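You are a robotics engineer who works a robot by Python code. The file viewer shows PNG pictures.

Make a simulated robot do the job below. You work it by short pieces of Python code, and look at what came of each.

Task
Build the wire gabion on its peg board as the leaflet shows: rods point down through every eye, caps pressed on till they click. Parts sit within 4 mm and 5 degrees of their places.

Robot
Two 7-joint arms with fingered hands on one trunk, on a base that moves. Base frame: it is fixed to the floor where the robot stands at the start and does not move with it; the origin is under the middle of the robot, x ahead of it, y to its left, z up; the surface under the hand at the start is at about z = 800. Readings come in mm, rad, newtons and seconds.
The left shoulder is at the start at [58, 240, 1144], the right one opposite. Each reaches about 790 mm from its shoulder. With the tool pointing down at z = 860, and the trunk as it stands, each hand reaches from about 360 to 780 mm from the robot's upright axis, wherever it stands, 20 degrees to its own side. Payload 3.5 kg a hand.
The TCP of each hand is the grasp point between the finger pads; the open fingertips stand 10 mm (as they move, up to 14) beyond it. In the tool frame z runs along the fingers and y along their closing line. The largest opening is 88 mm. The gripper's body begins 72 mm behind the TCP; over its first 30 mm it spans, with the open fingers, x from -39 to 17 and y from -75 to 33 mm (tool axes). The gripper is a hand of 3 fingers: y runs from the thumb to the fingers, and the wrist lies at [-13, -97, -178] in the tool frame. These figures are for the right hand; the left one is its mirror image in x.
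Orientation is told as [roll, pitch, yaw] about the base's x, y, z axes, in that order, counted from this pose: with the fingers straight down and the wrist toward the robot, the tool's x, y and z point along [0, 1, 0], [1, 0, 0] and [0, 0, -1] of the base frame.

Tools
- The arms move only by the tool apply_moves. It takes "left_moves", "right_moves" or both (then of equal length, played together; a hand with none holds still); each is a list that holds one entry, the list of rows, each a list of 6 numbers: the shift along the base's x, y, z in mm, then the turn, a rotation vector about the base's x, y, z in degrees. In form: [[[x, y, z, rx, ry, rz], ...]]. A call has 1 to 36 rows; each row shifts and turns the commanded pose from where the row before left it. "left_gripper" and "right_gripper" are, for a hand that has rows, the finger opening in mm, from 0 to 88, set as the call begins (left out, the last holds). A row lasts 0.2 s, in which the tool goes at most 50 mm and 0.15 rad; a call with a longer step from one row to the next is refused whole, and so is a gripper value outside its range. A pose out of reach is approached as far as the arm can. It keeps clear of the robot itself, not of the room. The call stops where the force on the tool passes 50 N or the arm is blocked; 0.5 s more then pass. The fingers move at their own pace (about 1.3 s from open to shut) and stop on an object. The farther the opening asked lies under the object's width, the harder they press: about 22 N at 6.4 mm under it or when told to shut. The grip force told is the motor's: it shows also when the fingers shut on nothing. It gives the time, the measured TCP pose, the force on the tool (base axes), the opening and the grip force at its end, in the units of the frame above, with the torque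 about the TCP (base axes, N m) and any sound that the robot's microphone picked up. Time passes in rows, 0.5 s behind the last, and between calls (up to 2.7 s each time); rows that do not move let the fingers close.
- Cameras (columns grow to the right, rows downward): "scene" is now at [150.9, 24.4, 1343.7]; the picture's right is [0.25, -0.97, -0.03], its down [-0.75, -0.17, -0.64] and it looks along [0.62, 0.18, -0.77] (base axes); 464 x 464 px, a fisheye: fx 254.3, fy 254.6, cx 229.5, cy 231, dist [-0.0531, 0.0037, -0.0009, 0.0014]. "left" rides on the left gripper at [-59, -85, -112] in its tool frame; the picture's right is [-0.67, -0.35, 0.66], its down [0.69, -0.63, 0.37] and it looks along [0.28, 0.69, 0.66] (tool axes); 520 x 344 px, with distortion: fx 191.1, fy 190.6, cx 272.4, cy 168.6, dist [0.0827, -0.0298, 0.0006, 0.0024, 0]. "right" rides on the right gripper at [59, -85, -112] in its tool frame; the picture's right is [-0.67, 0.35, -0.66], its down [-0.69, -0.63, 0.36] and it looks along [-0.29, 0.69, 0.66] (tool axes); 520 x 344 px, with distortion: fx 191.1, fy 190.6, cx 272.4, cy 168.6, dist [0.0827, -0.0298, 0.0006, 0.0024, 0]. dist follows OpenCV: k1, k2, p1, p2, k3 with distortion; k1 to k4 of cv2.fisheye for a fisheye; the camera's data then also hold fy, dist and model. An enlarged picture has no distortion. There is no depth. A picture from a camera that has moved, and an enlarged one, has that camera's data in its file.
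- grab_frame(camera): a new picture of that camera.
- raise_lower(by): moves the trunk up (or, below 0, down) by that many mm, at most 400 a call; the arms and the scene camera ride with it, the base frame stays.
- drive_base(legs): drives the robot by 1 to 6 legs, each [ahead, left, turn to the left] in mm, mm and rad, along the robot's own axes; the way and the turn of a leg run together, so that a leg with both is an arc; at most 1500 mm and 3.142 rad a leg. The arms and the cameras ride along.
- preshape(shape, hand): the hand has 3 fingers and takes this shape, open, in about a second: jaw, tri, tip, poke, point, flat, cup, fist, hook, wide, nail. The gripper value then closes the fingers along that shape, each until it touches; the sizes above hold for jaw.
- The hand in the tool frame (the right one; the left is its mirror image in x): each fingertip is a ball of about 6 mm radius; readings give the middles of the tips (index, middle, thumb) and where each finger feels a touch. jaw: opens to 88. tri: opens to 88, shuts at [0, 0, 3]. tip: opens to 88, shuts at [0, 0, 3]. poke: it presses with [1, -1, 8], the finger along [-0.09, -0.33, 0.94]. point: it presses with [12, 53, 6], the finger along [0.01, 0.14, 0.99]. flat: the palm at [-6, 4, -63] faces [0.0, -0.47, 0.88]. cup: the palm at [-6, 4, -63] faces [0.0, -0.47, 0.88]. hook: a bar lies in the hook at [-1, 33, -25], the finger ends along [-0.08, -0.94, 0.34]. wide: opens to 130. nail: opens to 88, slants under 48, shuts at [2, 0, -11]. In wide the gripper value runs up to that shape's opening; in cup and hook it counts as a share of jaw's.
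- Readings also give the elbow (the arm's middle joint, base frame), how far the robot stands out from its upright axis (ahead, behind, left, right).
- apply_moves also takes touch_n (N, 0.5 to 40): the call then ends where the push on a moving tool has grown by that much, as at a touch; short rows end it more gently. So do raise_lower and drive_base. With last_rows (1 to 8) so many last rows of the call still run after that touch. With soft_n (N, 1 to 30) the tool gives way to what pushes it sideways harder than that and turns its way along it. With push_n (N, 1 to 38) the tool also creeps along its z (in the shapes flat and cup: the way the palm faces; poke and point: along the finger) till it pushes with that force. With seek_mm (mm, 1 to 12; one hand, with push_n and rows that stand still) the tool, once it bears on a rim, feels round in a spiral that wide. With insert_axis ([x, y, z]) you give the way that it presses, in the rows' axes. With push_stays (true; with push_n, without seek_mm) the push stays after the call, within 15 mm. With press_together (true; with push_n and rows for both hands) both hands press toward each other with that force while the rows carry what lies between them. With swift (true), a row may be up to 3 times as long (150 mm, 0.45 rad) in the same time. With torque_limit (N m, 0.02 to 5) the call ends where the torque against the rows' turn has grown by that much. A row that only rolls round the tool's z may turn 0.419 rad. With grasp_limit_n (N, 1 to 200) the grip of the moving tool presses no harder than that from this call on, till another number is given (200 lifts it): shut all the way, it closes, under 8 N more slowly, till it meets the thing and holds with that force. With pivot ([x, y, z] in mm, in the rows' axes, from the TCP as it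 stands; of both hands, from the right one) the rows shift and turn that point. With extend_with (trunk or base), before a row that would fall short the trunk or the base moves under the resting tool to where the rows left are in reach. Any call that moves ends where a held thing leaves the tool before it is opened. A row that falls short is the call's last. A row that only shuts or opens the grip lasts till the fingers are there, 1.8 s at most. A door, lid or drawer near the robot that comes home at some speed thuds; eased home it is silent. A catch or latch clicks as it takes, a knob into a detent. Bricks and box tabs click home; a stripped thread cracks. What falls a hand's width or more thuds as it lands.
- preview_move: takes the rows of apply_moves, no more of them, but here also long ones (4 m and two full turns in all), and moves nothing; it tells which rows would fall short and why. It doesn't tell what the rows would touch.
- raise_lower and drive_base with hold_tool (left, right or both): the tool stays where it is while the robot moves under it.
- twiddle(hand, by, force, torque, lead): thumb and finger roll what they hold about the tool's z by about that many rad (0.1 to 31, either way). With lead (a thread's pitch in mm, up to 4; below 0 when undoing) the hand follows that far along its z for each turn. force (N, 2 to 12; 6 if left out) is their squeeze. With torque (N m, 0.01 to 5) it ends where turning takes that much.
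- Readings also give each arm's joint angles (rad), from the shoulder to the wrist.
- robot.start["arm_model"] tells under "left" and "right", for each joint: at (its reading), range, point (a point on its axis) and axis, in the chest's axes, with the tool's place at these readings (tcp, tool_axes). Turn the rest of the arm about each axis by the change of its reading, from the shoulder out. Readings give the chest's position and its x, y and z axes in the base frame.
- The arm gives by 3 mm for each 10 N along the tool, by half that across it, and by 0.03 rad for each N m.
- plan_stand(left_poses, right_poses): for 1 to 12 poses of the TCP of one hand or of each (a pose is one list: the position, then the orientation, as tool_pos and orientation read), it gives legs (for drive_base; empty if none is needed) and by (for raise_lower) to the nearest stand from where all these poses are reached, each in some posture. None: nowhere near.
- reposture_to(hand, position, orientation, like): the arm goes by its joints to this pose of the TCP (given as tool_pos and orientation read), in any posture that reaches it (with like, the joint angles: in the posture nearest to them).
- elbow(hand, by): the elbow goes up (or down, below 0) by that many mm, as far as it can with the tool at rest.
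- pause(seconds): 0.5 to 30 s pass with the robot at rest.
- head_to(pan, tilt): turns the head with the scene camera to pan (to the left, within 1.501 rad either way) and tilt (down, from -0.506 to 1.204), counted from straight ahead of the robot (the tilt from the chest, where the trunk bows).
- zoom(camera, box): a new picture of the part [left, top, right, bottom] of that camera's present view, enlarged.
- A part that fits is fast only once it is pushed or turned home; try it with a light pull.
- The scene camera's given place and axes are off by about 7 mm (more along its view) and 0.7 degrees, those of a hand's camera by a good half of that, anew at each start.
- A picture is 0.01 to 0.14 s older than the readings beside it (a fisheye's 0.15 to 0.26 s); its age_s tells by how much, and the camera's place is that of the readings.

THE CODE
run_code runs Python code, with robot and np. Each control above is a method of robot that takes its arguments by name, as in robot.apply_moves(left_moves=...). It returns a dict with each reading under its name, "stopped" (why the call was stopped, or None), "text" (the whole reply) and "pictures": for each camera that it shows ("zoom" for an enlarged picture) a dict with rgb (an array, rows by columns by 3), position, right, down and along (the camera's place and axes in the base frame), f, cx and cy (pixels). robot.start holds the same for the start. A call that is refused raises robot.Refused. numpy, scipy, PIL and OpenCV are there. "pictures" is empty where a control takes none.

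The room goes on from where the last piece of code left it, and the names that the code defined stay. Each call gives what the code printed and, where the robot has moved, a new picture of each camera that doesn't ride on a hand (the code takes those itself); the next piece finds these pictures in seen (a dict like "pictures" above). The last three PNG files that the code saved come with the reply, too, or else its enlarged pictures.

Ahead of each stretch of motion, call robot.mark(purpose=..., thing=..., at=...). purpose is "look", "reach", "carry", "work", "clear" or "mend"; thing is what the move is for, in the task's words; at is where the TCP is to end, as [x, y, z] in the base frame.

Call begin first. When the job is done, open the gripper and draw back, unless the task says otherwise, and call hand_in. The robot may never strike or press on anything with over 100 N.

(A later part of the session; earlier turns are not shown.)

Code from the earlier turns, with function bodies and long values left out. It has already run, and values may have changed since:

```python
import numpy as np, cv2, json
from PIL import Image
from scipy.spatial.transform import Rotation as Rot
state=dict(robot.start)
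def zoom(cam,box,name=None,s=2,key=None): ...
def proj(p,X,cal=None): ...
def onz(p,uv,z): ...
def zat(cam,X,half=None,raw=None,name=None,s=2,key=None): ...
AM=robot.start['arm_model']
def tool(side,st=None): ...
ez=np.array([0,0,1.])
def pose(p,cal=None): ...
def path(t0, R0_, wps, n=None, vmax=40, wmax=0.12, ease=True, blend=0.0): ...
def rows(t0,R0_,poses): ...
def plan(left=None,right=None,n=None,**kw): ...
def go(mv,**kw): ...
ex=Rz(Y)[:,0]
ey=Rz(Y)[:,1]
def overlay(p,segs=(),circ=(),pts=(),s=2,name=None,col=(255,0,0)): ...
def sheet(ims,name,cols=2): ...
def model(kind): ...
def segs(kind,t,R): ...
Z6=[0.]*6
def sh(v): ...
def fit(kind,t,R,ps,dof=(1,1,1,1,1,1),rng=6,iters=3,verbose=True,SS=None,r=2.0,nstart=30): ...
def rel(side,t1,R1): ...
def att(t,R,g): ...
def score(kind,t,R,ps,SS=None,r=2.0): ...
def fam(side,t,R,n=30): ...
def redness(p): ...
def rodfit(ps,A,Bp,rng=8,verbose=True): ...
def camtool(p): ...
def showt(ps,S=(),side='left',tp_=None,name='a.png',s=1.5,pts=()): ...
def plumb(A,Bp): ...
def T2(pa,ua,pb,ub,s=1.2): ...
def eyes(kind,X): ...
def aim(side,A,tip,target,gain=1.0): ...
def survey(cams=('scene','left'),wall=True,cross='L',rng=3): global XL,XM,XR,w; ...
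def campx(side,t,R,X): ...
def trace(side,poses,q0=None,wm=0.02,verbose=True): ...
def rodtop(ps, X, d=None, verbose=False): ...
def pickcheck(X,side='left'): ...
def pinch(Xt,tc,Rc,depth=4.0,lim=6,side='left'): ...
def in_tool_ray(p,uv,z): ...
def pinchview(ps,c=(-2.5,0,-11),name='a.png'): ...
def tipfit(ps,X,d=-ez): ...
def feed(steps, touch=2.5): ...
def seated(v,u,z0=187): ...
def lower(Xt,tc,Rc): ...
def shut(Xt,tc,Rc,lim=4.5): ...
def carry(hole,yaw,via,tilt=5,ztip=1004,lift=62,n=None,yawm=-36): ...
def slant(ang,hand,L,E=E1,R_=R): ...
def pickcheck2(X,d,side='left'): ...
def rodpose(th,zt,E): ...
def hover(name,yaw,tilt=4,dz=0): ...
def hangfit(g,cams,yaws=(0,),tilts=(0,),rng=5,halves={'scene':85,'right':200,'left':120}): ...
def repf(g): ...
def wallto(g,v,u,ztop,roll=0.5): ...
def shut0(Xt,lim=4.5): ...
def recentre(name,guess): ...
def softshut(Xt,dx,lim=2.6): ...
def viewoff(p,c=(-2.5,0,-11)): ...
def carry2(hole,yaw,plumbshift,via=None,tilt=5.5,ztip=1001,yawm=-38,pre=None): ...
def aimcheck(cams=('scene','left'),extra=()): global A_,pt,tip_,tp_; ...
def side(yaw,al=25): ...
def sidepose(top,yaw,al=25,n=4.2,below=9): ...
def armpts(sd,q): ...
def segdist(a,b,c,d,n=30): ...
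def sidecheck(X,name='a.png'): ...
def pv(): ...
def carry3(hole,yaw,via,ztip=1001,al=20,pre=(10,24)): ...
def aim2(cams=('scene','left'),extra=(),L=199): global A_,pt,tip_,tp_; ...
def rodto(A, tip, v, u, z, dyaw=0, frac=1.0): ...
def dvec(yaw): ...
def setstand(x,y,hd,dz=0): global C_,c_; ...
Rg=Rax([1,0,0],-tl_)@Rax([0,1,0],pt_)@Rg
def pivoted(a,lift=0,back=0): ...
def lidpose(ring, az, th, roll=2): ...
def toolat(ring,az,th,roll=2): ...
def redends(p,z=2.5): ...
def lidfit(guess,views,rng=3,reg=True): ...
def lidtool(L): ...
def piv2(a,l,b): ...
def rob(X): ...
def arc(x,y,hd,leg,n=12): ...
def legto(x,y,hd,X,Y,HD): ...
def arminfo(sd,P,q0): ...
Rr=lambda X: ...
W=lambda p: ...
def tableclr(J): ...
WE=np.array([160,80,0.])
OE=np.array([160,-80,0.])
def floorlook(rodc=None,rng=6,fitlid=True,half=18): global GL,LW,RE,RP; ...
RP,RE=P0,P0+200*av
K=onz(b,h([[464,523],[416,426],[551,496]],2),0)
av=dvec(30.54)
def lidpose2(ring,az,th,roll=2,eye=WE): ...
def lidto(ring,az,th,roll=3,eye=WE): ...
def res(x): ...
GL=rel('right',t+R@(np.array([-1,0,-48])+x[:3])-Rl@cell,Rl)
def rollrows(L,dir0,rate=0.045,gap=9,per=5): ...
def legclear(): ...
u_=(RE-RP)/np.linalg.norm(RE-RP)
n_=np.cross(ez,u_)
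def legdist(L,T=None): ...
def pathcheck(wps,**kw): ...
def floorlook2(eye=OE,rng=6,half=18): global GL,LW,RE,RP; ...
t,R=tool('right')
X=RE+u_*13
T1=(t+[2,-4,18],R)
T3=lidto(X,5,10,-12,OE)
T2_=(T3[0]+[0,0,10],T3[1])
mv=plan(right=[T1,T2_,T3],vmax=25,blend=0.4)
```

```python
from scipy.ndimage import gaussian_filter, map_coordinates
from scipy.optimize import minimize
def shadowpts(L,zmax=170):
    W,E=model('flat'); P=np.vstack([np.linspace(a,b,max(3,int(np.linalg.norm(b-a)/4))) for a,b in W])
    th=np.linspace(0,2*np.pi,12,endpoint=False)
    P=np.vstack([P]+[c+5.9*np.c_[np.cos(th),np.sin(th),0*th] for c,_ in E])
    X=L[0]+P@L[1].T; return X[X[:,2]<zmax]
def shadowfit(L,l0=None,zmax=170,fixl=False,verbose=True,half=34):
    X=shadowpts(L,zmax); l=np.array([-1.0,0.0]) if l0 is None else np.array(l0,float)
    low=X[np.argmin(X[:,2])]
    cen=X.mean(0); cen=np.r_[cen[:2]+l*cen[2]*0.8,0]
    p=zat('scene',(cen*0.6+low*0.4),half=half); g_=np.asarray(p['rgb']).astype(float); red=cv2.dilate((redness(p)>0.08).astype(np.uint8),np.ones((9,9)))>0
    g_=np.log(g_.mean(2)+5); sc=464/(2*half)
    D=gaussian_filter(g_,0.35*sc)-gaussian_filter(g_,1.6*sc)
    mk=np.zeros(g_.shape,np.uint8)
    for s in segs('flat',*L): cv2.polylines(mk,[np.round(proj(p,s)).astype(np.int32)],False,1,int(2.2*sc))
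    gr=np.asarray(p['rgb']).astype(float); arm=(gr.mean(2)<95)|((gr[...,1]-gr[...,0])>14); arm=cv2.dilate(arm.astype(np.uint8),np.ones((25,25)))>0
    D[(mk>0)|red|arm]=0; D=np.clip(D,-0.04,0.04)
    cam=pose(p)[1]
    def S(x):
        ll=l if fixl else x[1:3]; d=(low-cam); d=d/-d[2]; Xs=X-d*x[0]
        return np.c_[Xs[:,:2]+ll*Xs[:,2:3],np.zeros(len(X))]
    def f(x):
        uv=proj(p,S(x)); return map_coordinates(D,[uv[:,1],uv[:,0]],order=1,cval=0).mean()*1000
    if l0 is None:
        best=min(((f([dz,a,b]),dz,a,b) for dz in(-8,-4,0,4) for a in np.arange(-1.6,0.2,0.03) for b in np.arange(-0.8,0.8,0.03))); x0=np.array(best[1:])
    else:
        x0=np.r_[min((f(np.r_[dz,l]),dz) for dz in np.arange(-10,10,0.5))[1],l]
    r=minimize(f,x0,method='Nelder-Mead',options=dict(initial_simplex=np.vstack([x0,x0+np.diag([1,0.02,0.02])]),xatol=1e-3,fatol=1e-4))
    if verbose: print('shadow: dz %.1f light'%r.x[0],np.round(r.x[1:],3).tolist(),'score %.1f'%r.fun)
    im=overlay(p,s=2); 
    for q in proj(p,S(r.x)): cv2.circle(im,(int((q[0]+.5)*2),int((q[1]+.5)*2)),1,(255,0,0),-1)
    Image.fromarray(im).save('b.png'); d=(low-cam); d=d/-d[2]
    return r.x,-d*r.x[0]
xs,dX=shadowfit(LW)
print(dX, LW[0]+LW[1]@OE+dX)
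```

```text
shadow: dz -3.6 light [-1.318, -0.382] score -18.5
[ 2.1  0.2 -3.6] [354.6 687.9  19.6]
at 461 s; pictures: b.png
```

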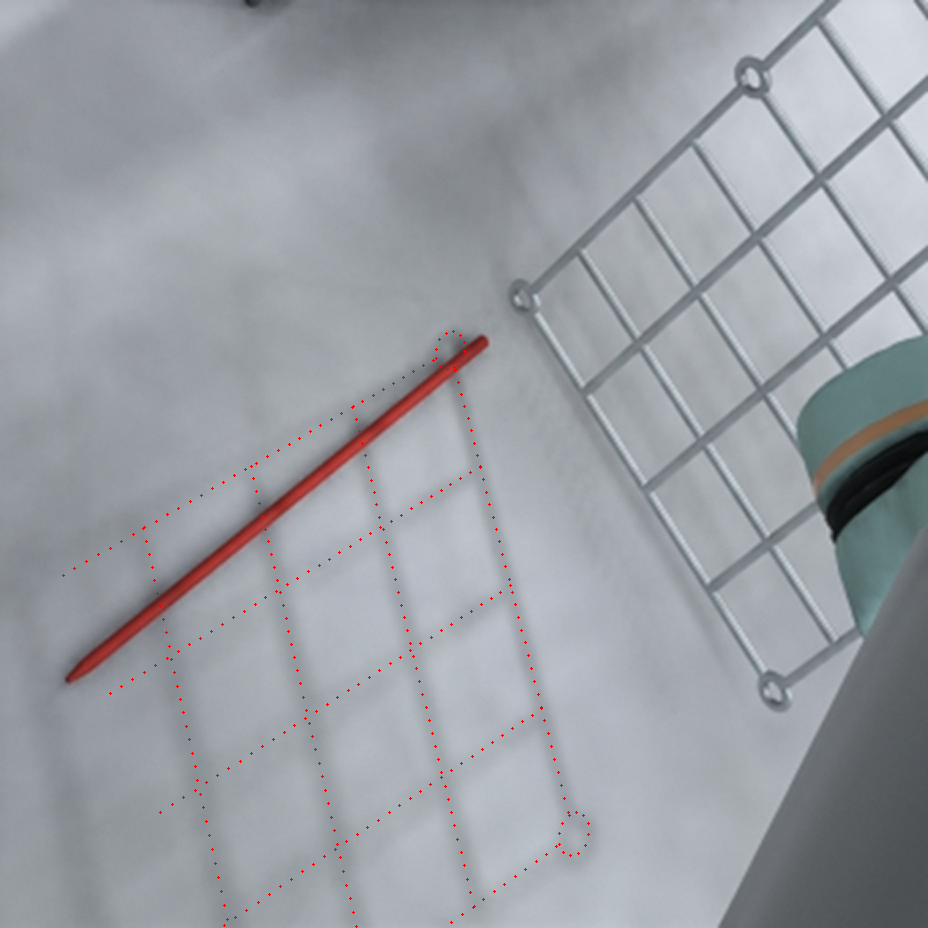

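```python
LIGHT=xs[1:].copy()
def truelook(eye=OE,**kw):
    global LT,EY
    ps=floorlook2(eye,**kw); xs,dX=shadowfit(LW,LIGHT); LT=(LW[0]+dX,LW[1]); EY=LT[0]+LT[1]@eye
    u=(RE-RP)/np.linalg.norm(RE-RP); print('TRUE eye',EY,'a %.1f n %.1f'%((EY-RP)@u,(EY-RP)@np.cross(ez,u)))
    return ps
d=-4.6*n_-4*u_+[0,0,-11.8]
t,R=tool('right'); robot.mark(purpose='mend',thing='rod on the floor',at=[float(v) for v in t+d])
r=go({'right_moves':[[sh(d*0.45),sh(d*0.4),sh(d*0.15),Z6]]}); ps=truelook(OE)
```

```text
stopped: None clock 462.0
right [454.0, 616.5, 348.4] [174.92, 63.08, 8.25] F [-0.4, 0.8, -2.9] M [-0.07, -0.22, 0.0] w 0.1 g 21.7 q [-0.063, 0.483, -0.218, 0.63, -0.412, -1.347, 0.215] elb [168.6, 552.3, 628.9]
  > right_touch: [[7.5, 18.0, -60.2], [-8.7, 20.6, -60.5], [1.8, -19.2, -35.8]]
  > right joints allow a turn about the tool's z of: [0.524, -0.349]
eye [345.8 683.5  11. ] predicted [348.  682.5  13.2] az 5.2 th 11.0 grip rot [-27.   -2.2  -7. ] score 0.27
rod [150.4 625.    2.5] [343.  679.7   2.5] len 200.2 dir 15.86 eye - point: a 203.9 n 2.9 z 11.0
shadow: dz -2.3 light [-1.339, -0.405] score -19.8
TRUE eye [347.1 683.6   8.6] a 205.2 n 2.6
at 462 s; pictures: scene, a.png, b.png
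```

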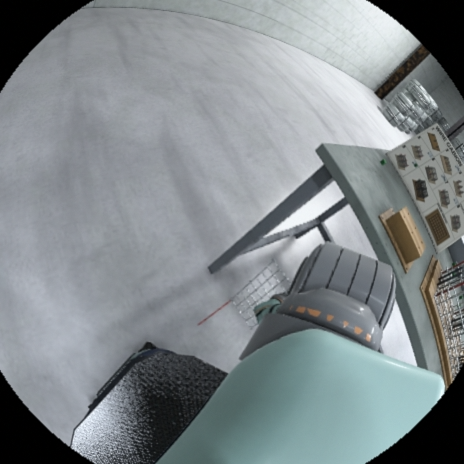

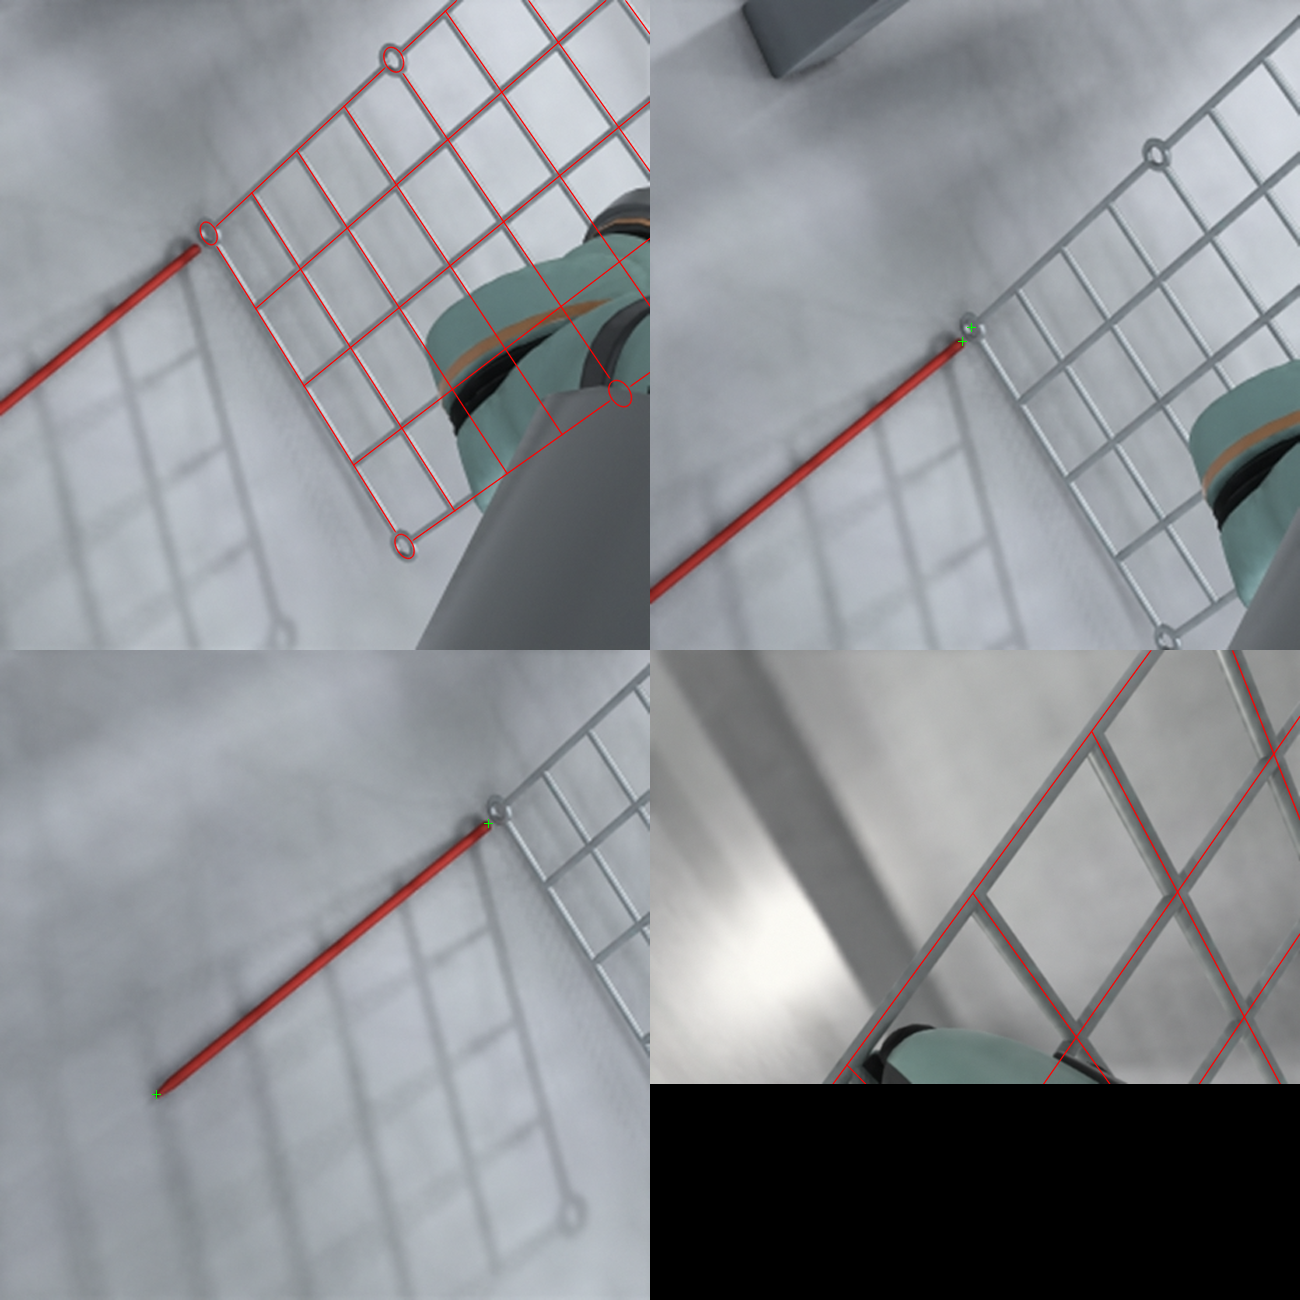

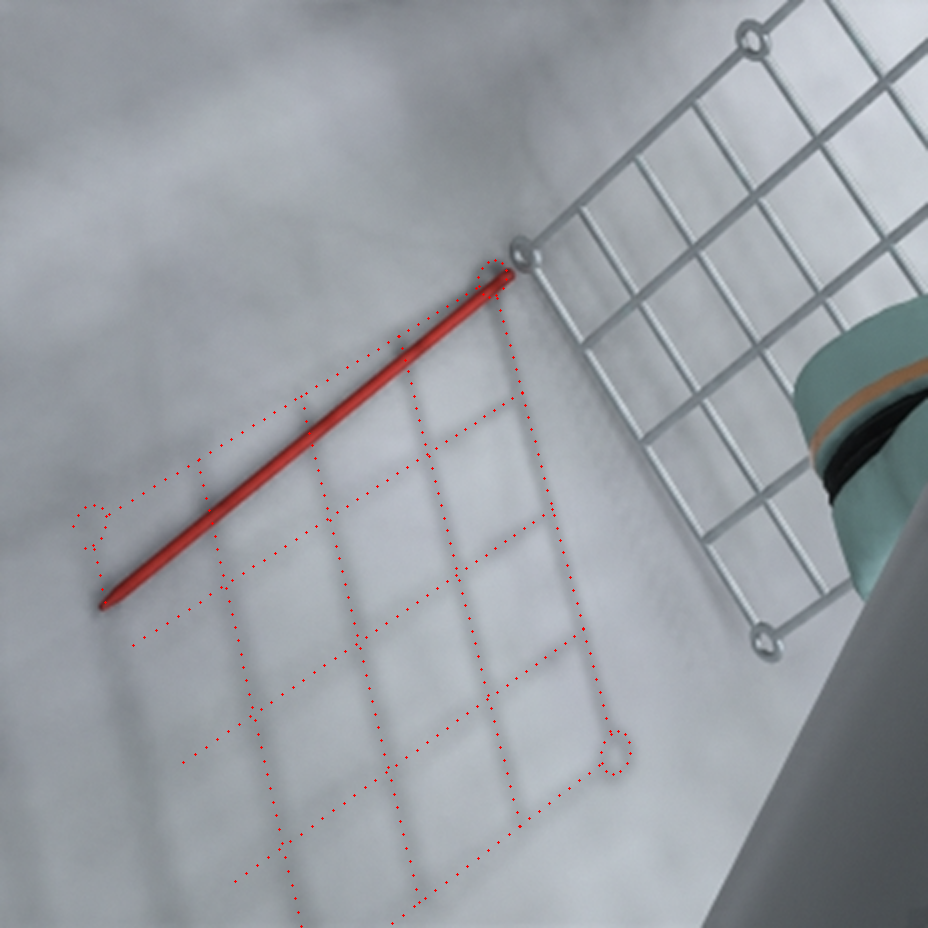

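```python
d1=-2.0*n_+[0,0,-0.8]; t,R=tool('right'); robot.mark(purpose='mend',thing='rod on the floor',at=[float(v) for v in t+d1-14*u_])
r=go({'right_moves':[[sh(d1-1.0*u_),sh(-3*u_),sh(-4*u_),sh(-4*u_),sh(-2*u_),Z6]]}); ps=truelook(OE); legclear()
```

```text
stopped: None clock 463.4
right [443.5, 611.5, 348.7] [174.92, 63.08, 8.25] F [0.5, -0.2, -3.0] M [-0.04, -0.2, -0.02] w 0.1 g 22.4 q [-0.093, 0.463, -0.202, 0.702, -0.405, -1.4, 0.208] elb [168.4, 541.8, 629.6]
  > right_touch: [[8.7, 18.0, -60.6], [-9.2, 20.9, -60.3], [2.0, -19.6, -36.1]]
  > right joints allow a turn about the tool's z of: [0.524, -0.524]
eye [335.4 678.7   8.9] predicted [335.3 678.5  11.3] az 4.9 th 10.8 grip rot [-26.8  -1.8  -7.1] score 0.28
rod [139.9 622.3   2.5] [333.  677.1   2.5] len 200.8 dir 15.85 eye - point: a 203.4 n 0.9 z 8.9
shadow: dz -1.1 light [-1.315, -0.382] score -19.9
TRUE eye [336.  678.7   7.8] a 204.0 n 0.7
clearance at corner 10.3, roll to corner 149.1, to middle of face 167.8, oblique 10.7
at 463 s; pictures: scene, a.png, b.png
```

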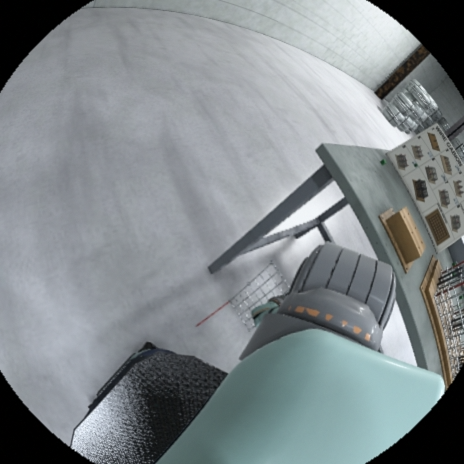

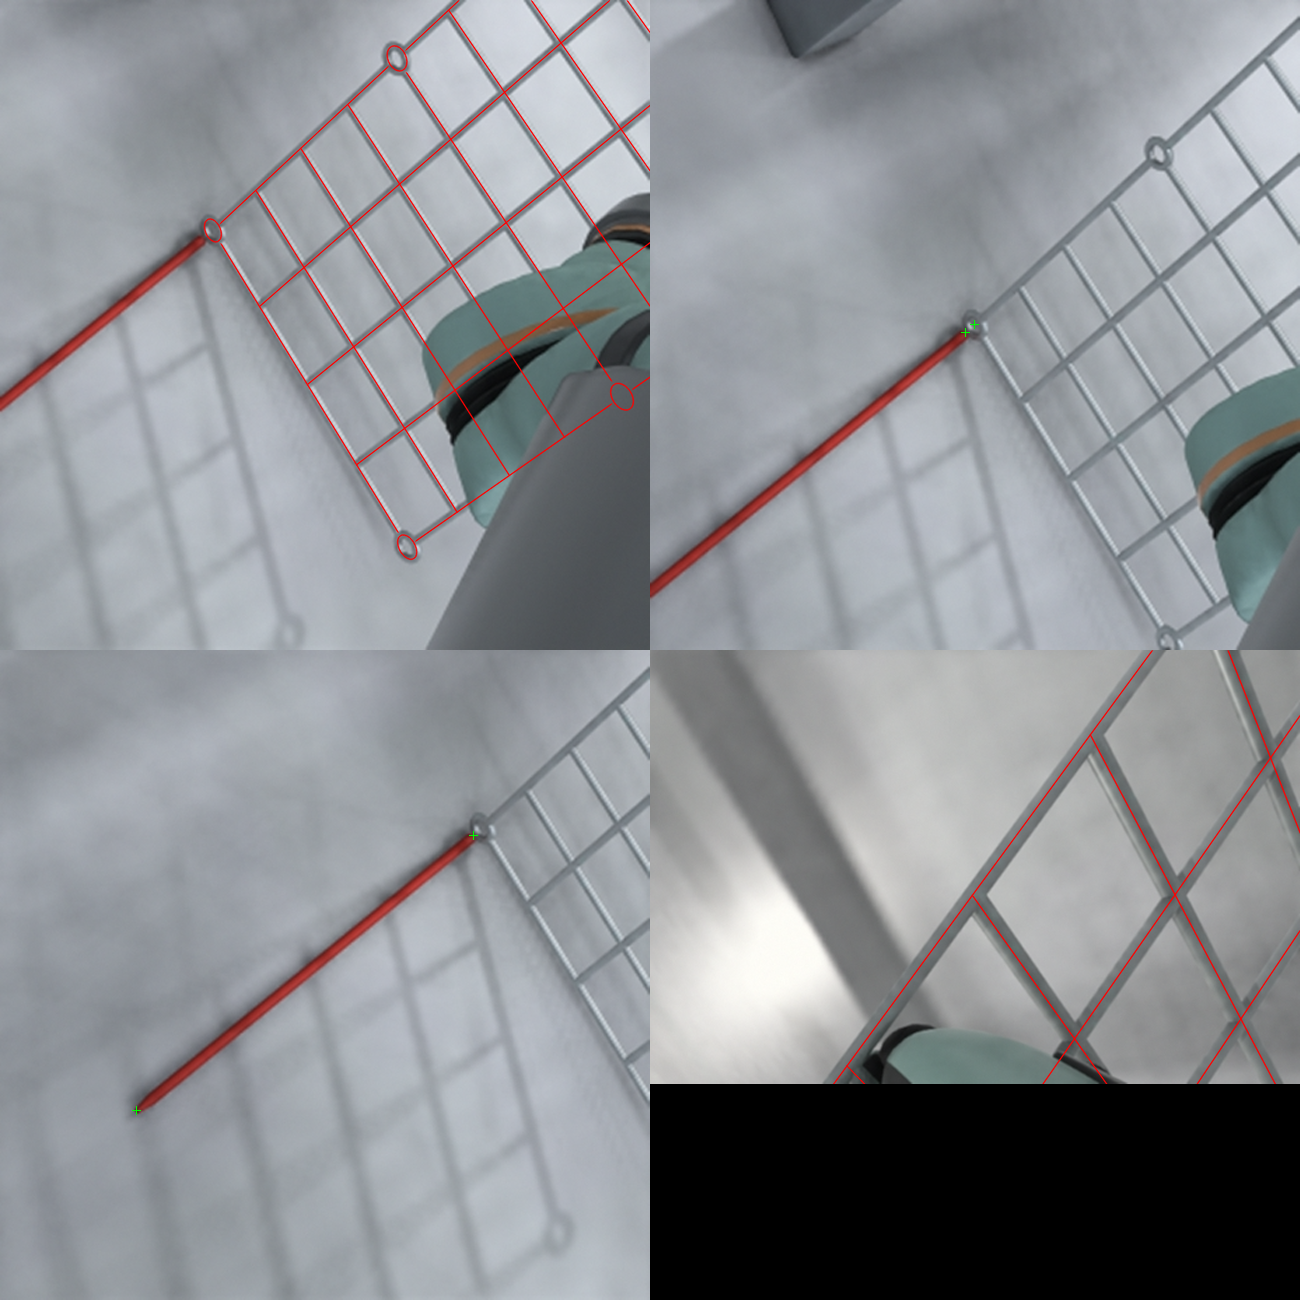

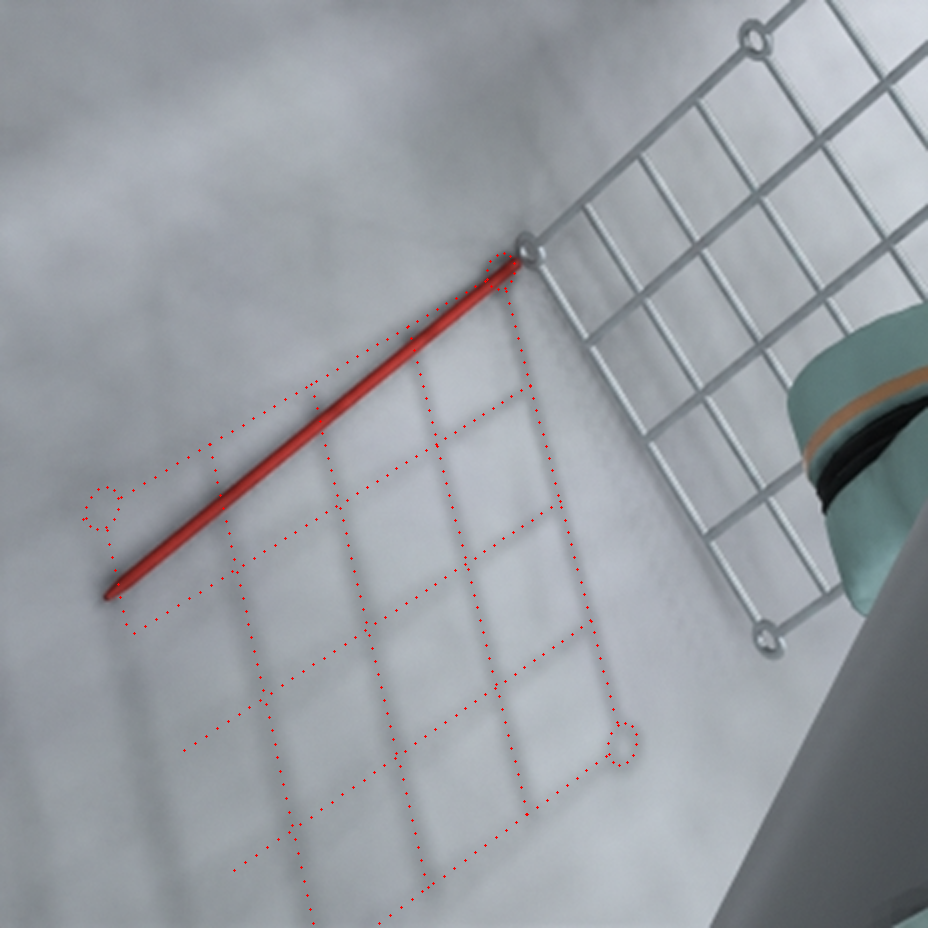

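```python
u_=(RE-RP)/np.linalg.norm(RE-RP); n_=np.cross(ez,u_)
t,R=tool('right'); X=RP+u_*102-n_*17; X[2]=13.5; d=X-EY
wps=[(t+4*u_+[0,0,2],R),(t+2*u_-8*n_+[0,0,14],R),(t+d+[0,0,6]+12*u_,R),(t+d,R)]
pathcheck(wps+[(t+d+175*n_+[0,0,-6],R)],vmax=22,blend=0.3)
mv=plan(right=wps,vmax=20,blend=0.2); print(np.round(mv['right_moves'][0],1)[:,:3].tolist())
```

```text
[(16.1, 96), (22.6, 99), (22.1, 100), (21.5, 105), (21.0, 111), (17.8, 117), (14.1, 105), (13.4, 86), (12.6, 67), (11.9, 51), (11.2, 40), (10.4, 39), (9.7, 43), (9.0, 46), (8.6, 48)]
margin 0.7 table 162 err 0.1
[[3.9, -1.4, 5.7], [-7.0, -8.6, 8.1], [-16.6, -6.7, -0.5], [-16.6, -6.7, -0.5], [-16.6, -6.7, -0.5], [-16.6, -6.7, -0.5], [-16.3, -6.1, -2.3], [-7.7, -2.2, -4.0]]
at 463 s; pictures: none, as the robot has not moved
```

```python
robot.mark(purpose='mend',thing='rod on the floor',at=[float(v) for v in t+d])
P=[(t+3*u_+[0,0,3],R),(t+3*u_-4*n_+[0,0,11],R)]; P+=path(*P[-1],wps[2:],vmax=22,blend=0.2)
r=go({'right_moves':[rows(t,R,P)+[Z6]]}); ps=truelook(OE)
```

```text
stopped: None clock 465.6
right [348.1, 566.9, 353.8] [174.92, 63.08, 8.25] F [-0.6, 0.1, -2.9] M [-0.07, -0.2, -0.01] w 0.1 g 21.9 q [-0.227, 0.304, -0.19, 1.042, -0.391, -1.717, 0.222] elb [154.7, 480.7, 640.5]
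  > right_touch: [[7.9, 18.5, -60.1], [-8.4, 20.9, -59.6], [2.2, -19.5, -36.3]]
  > right joints allow a turn about the tool's z of: [0.873, -1.047]
eye [239.6 633.5  14.9] predicted [240.  634.1  14. ] az 4.0 th 11.2 grip rot [-27.4  -1.1  -7.5] score 0.26
rod [139.9 622.2   2.5] [332.7 677.    2.5] len 200.4 dir 15.85 eye - point: a 99.0 n -16.4 z 14.9
shadow: dz -0.0 light [-1.327, -0.389] score -23.6
TRUE eye [239.6 633.5  14.9] a 99.0 n -16.4
at 466 s; pictures: scene, a.png, b.png
```

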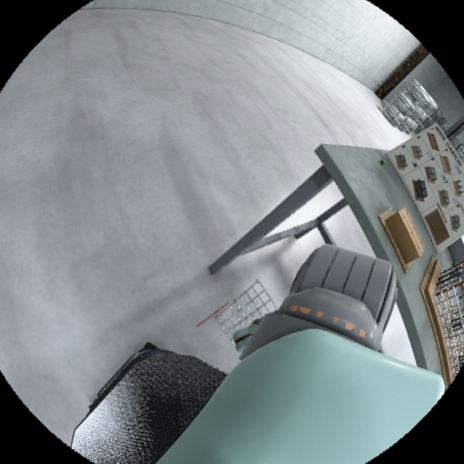

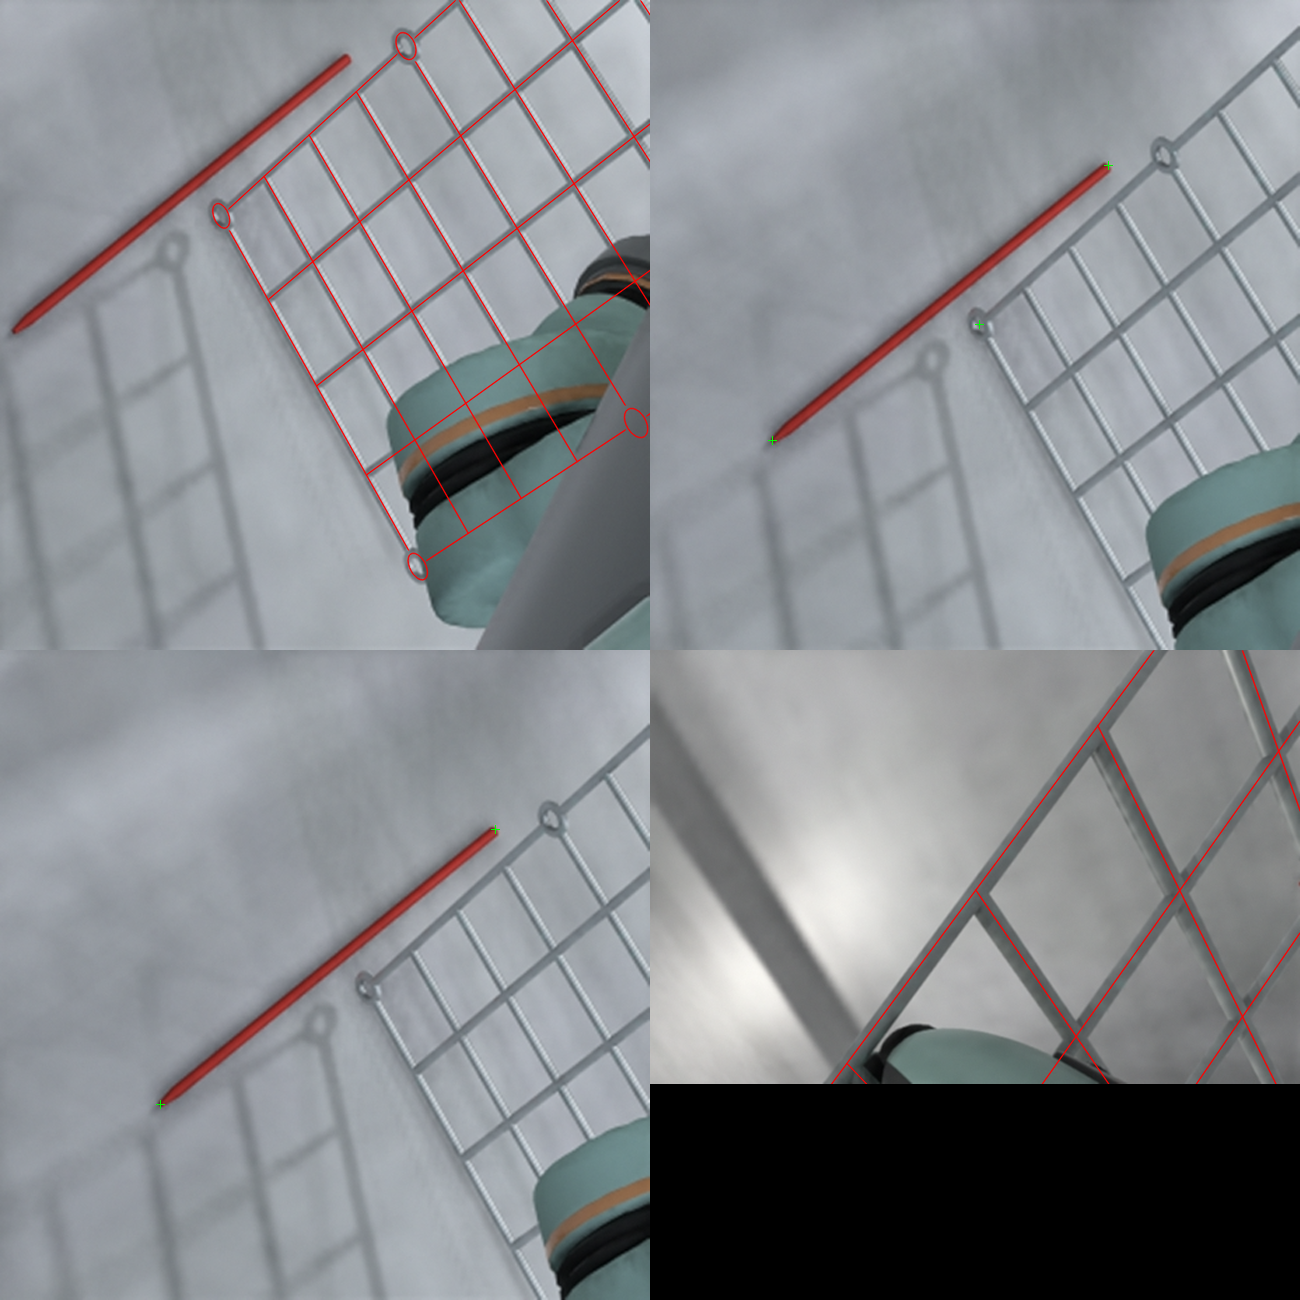

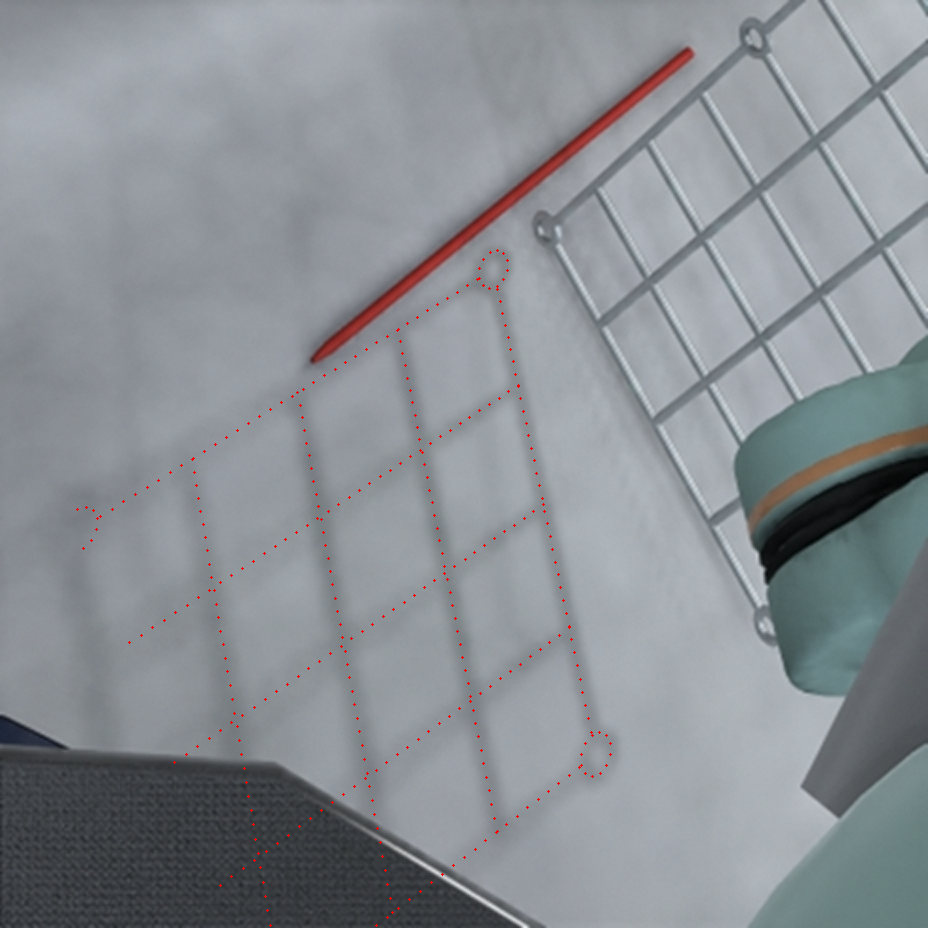

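```python
t,R=tool('right'); d1=3*u_+[0,0,-7.3]; robot.mark(purpose='mend',thing='rod on the floor',at=[float(v) for v in t+d1+88*n_])
rw=[sh(d1*0.6),sh(d1*0.4+2*n_),sh(3*n_),sh(3*n_),sh(4*n_)]+[sh(6*n_)]*12+[sh(4*n_),Z6]
r=go({'right_moves':[rw]}); RP=RP+80*n_; RE=RE+80*n_; ps=truelook(OE); legclear()
```

```text
stopped: None clock 469.5
right [328.7, 652.1, 345.6] [174.92, 63.08, 8.25] F [0.8, 0.2, -2.7] M [-0.08, -0.18, -0.01] w 0.1 g 22.1 q [-0.094, 0.346, -0.127, 1.066, -0.333, -1.751, 0.065] elb [148.2, 522.8, 623.3]
  > right_touch: [[8.5, 18.3, -61.6], [-9.2, 21.0, -60.3], [1.4, -17.1, -35.2]]
  > right joints allow a turn about the tool's z of: [1.047, -0.873]
eye [211.1 718.1   8.1] predicted [220.2 718.7   6.7] az 4.2 th 13.0 grip rot [-29.1  -1.4  -7. ] score 0.18
rod [115.2 703.7   2.5] [309.2 753.2   2.5] len 200.2 dir 14.30 eye - point: a 96.4 n -9.7 z 8.1
shadow: dz -2.2 light [-1.357, -0.39] score -23.0
TRUE eye [212.  718.3   5.8] a 97.4 n -9.8
clearance at corner 10.0, roll to corner 69.8, to middle of face 88.6, oblique 9.2
at 470 s; pictures: scene, a.png, b.png
```

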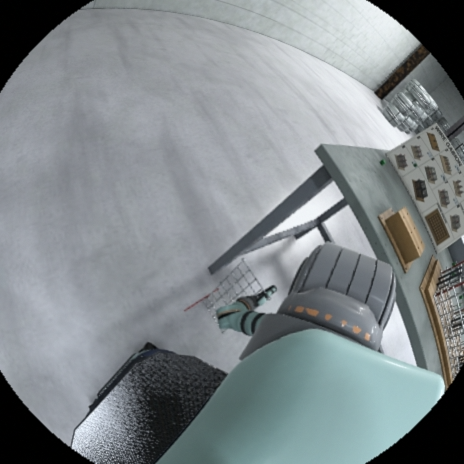

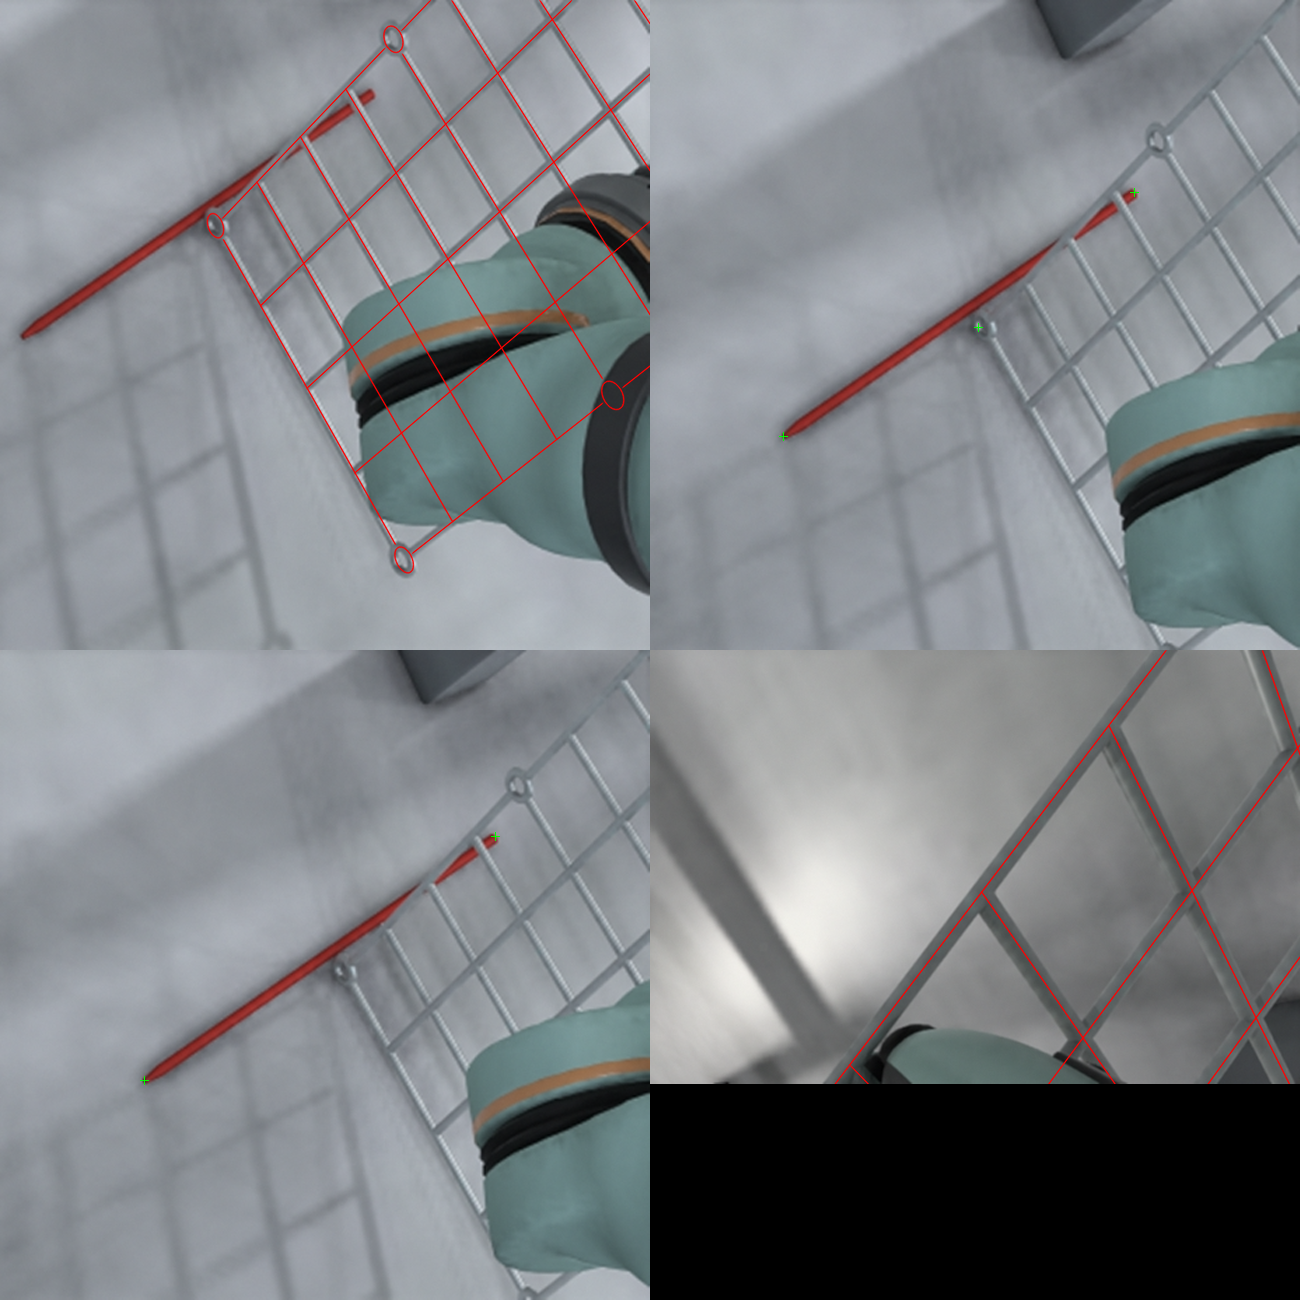

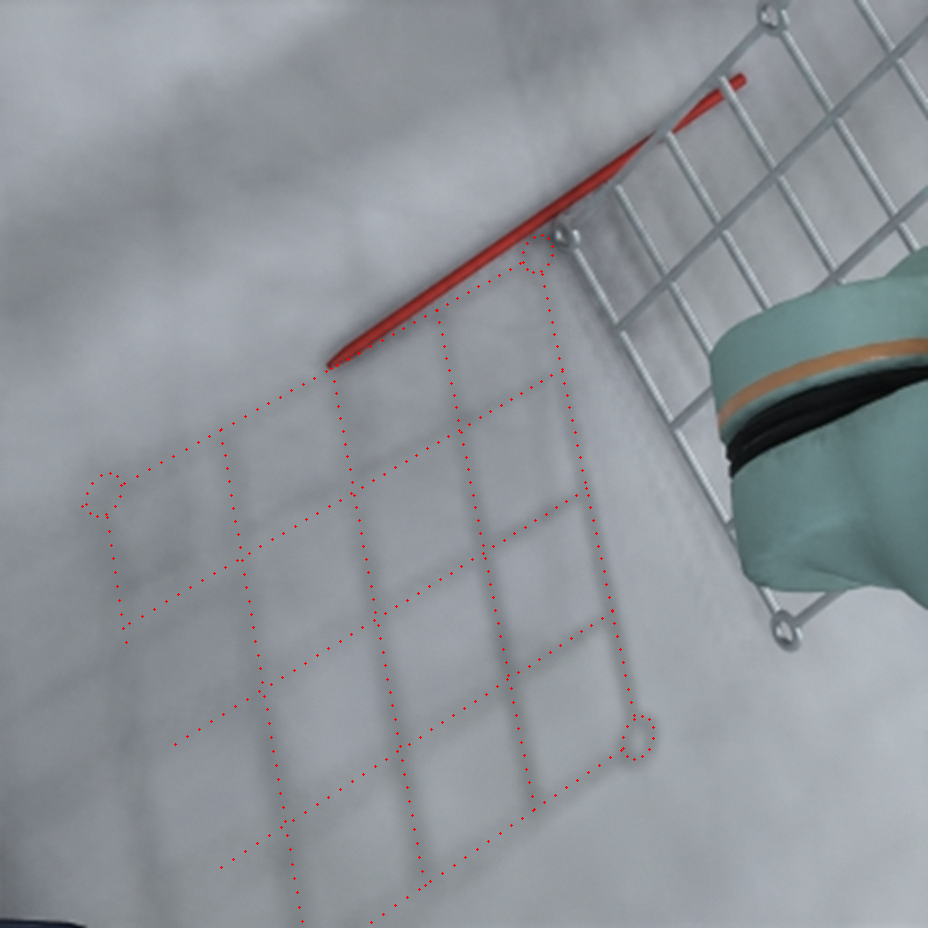

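```python
u_=(RE-RP)/np.linalg.norm(RE-RP); n_=np.cross(ez,u_); t,R=tool('right')
pathcheck([(t+86*n_,R)],vmax=15)
robot.mark(purpose='mend',thing='rod on the floor',at=[float(v) for v in t+86*n_])
rw=[sh(3*n_+[0,0,0.5]+u_),sh(5*n_+u_)]+[sh(6*n_+[0,0,0.05])]*11+[sh(5*n_),sh(4*n_),sh(3*n_),Z6]
r=go({'right_moves':[rw]}); RP=RP+86*n_; RE=RE+86*n_; ps=truelook(OE); legclear()
```

```text
[(8.1, 37), (8.1, 32), (8.1, 32), (8.1, 35), (8.1, 37), (8.1, 39), (8.1, 40)]
margin 0.75 table 200 err 0.1
stopped: None clock 473.5
right [310.1, 736.7, 347.5] [174.92, 63.08, 8.25] F [0.1, -0.4, -2.8] M [-0.07, -0.18, 0.02] w 0.1 g 21.5 q [0.047, 0.394, -0.075, 1.058, -0.281, -1.775, -0.075] elb [139.7, 567.9, 605.2]
  > right_touch: [[7.9, 17.9, -60.3], [-8.4, 20.8, -60.2], [2.2, -18.5, -34.9]]
  > right joints allow a turn about the tool's z of: [1.222, -0.873]
eye [194.8 801.9  10.5] predicted [192.5 802.7  10. ] az 3.7 th 12.2 grip rot [-28.4  -0.9  -7.3] score 0.17
rod [103.4 750.4   2.5] [297.4 798.4   2.5] len 199.9 dir 13.90 eye - point: a 101.1 n 28.0 z 10.5
shadow: dz -1.4 light [-1.337, -0.354] score -17.1
TRUE eye [195.3 802.1   9.1] a 101.7 n 28.1
clearance at corner 9.8, roll to corner 23.1, to middle of face 41.9, oblique 8.8
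at 474 s; pictures: scene, a.png, b.png
```

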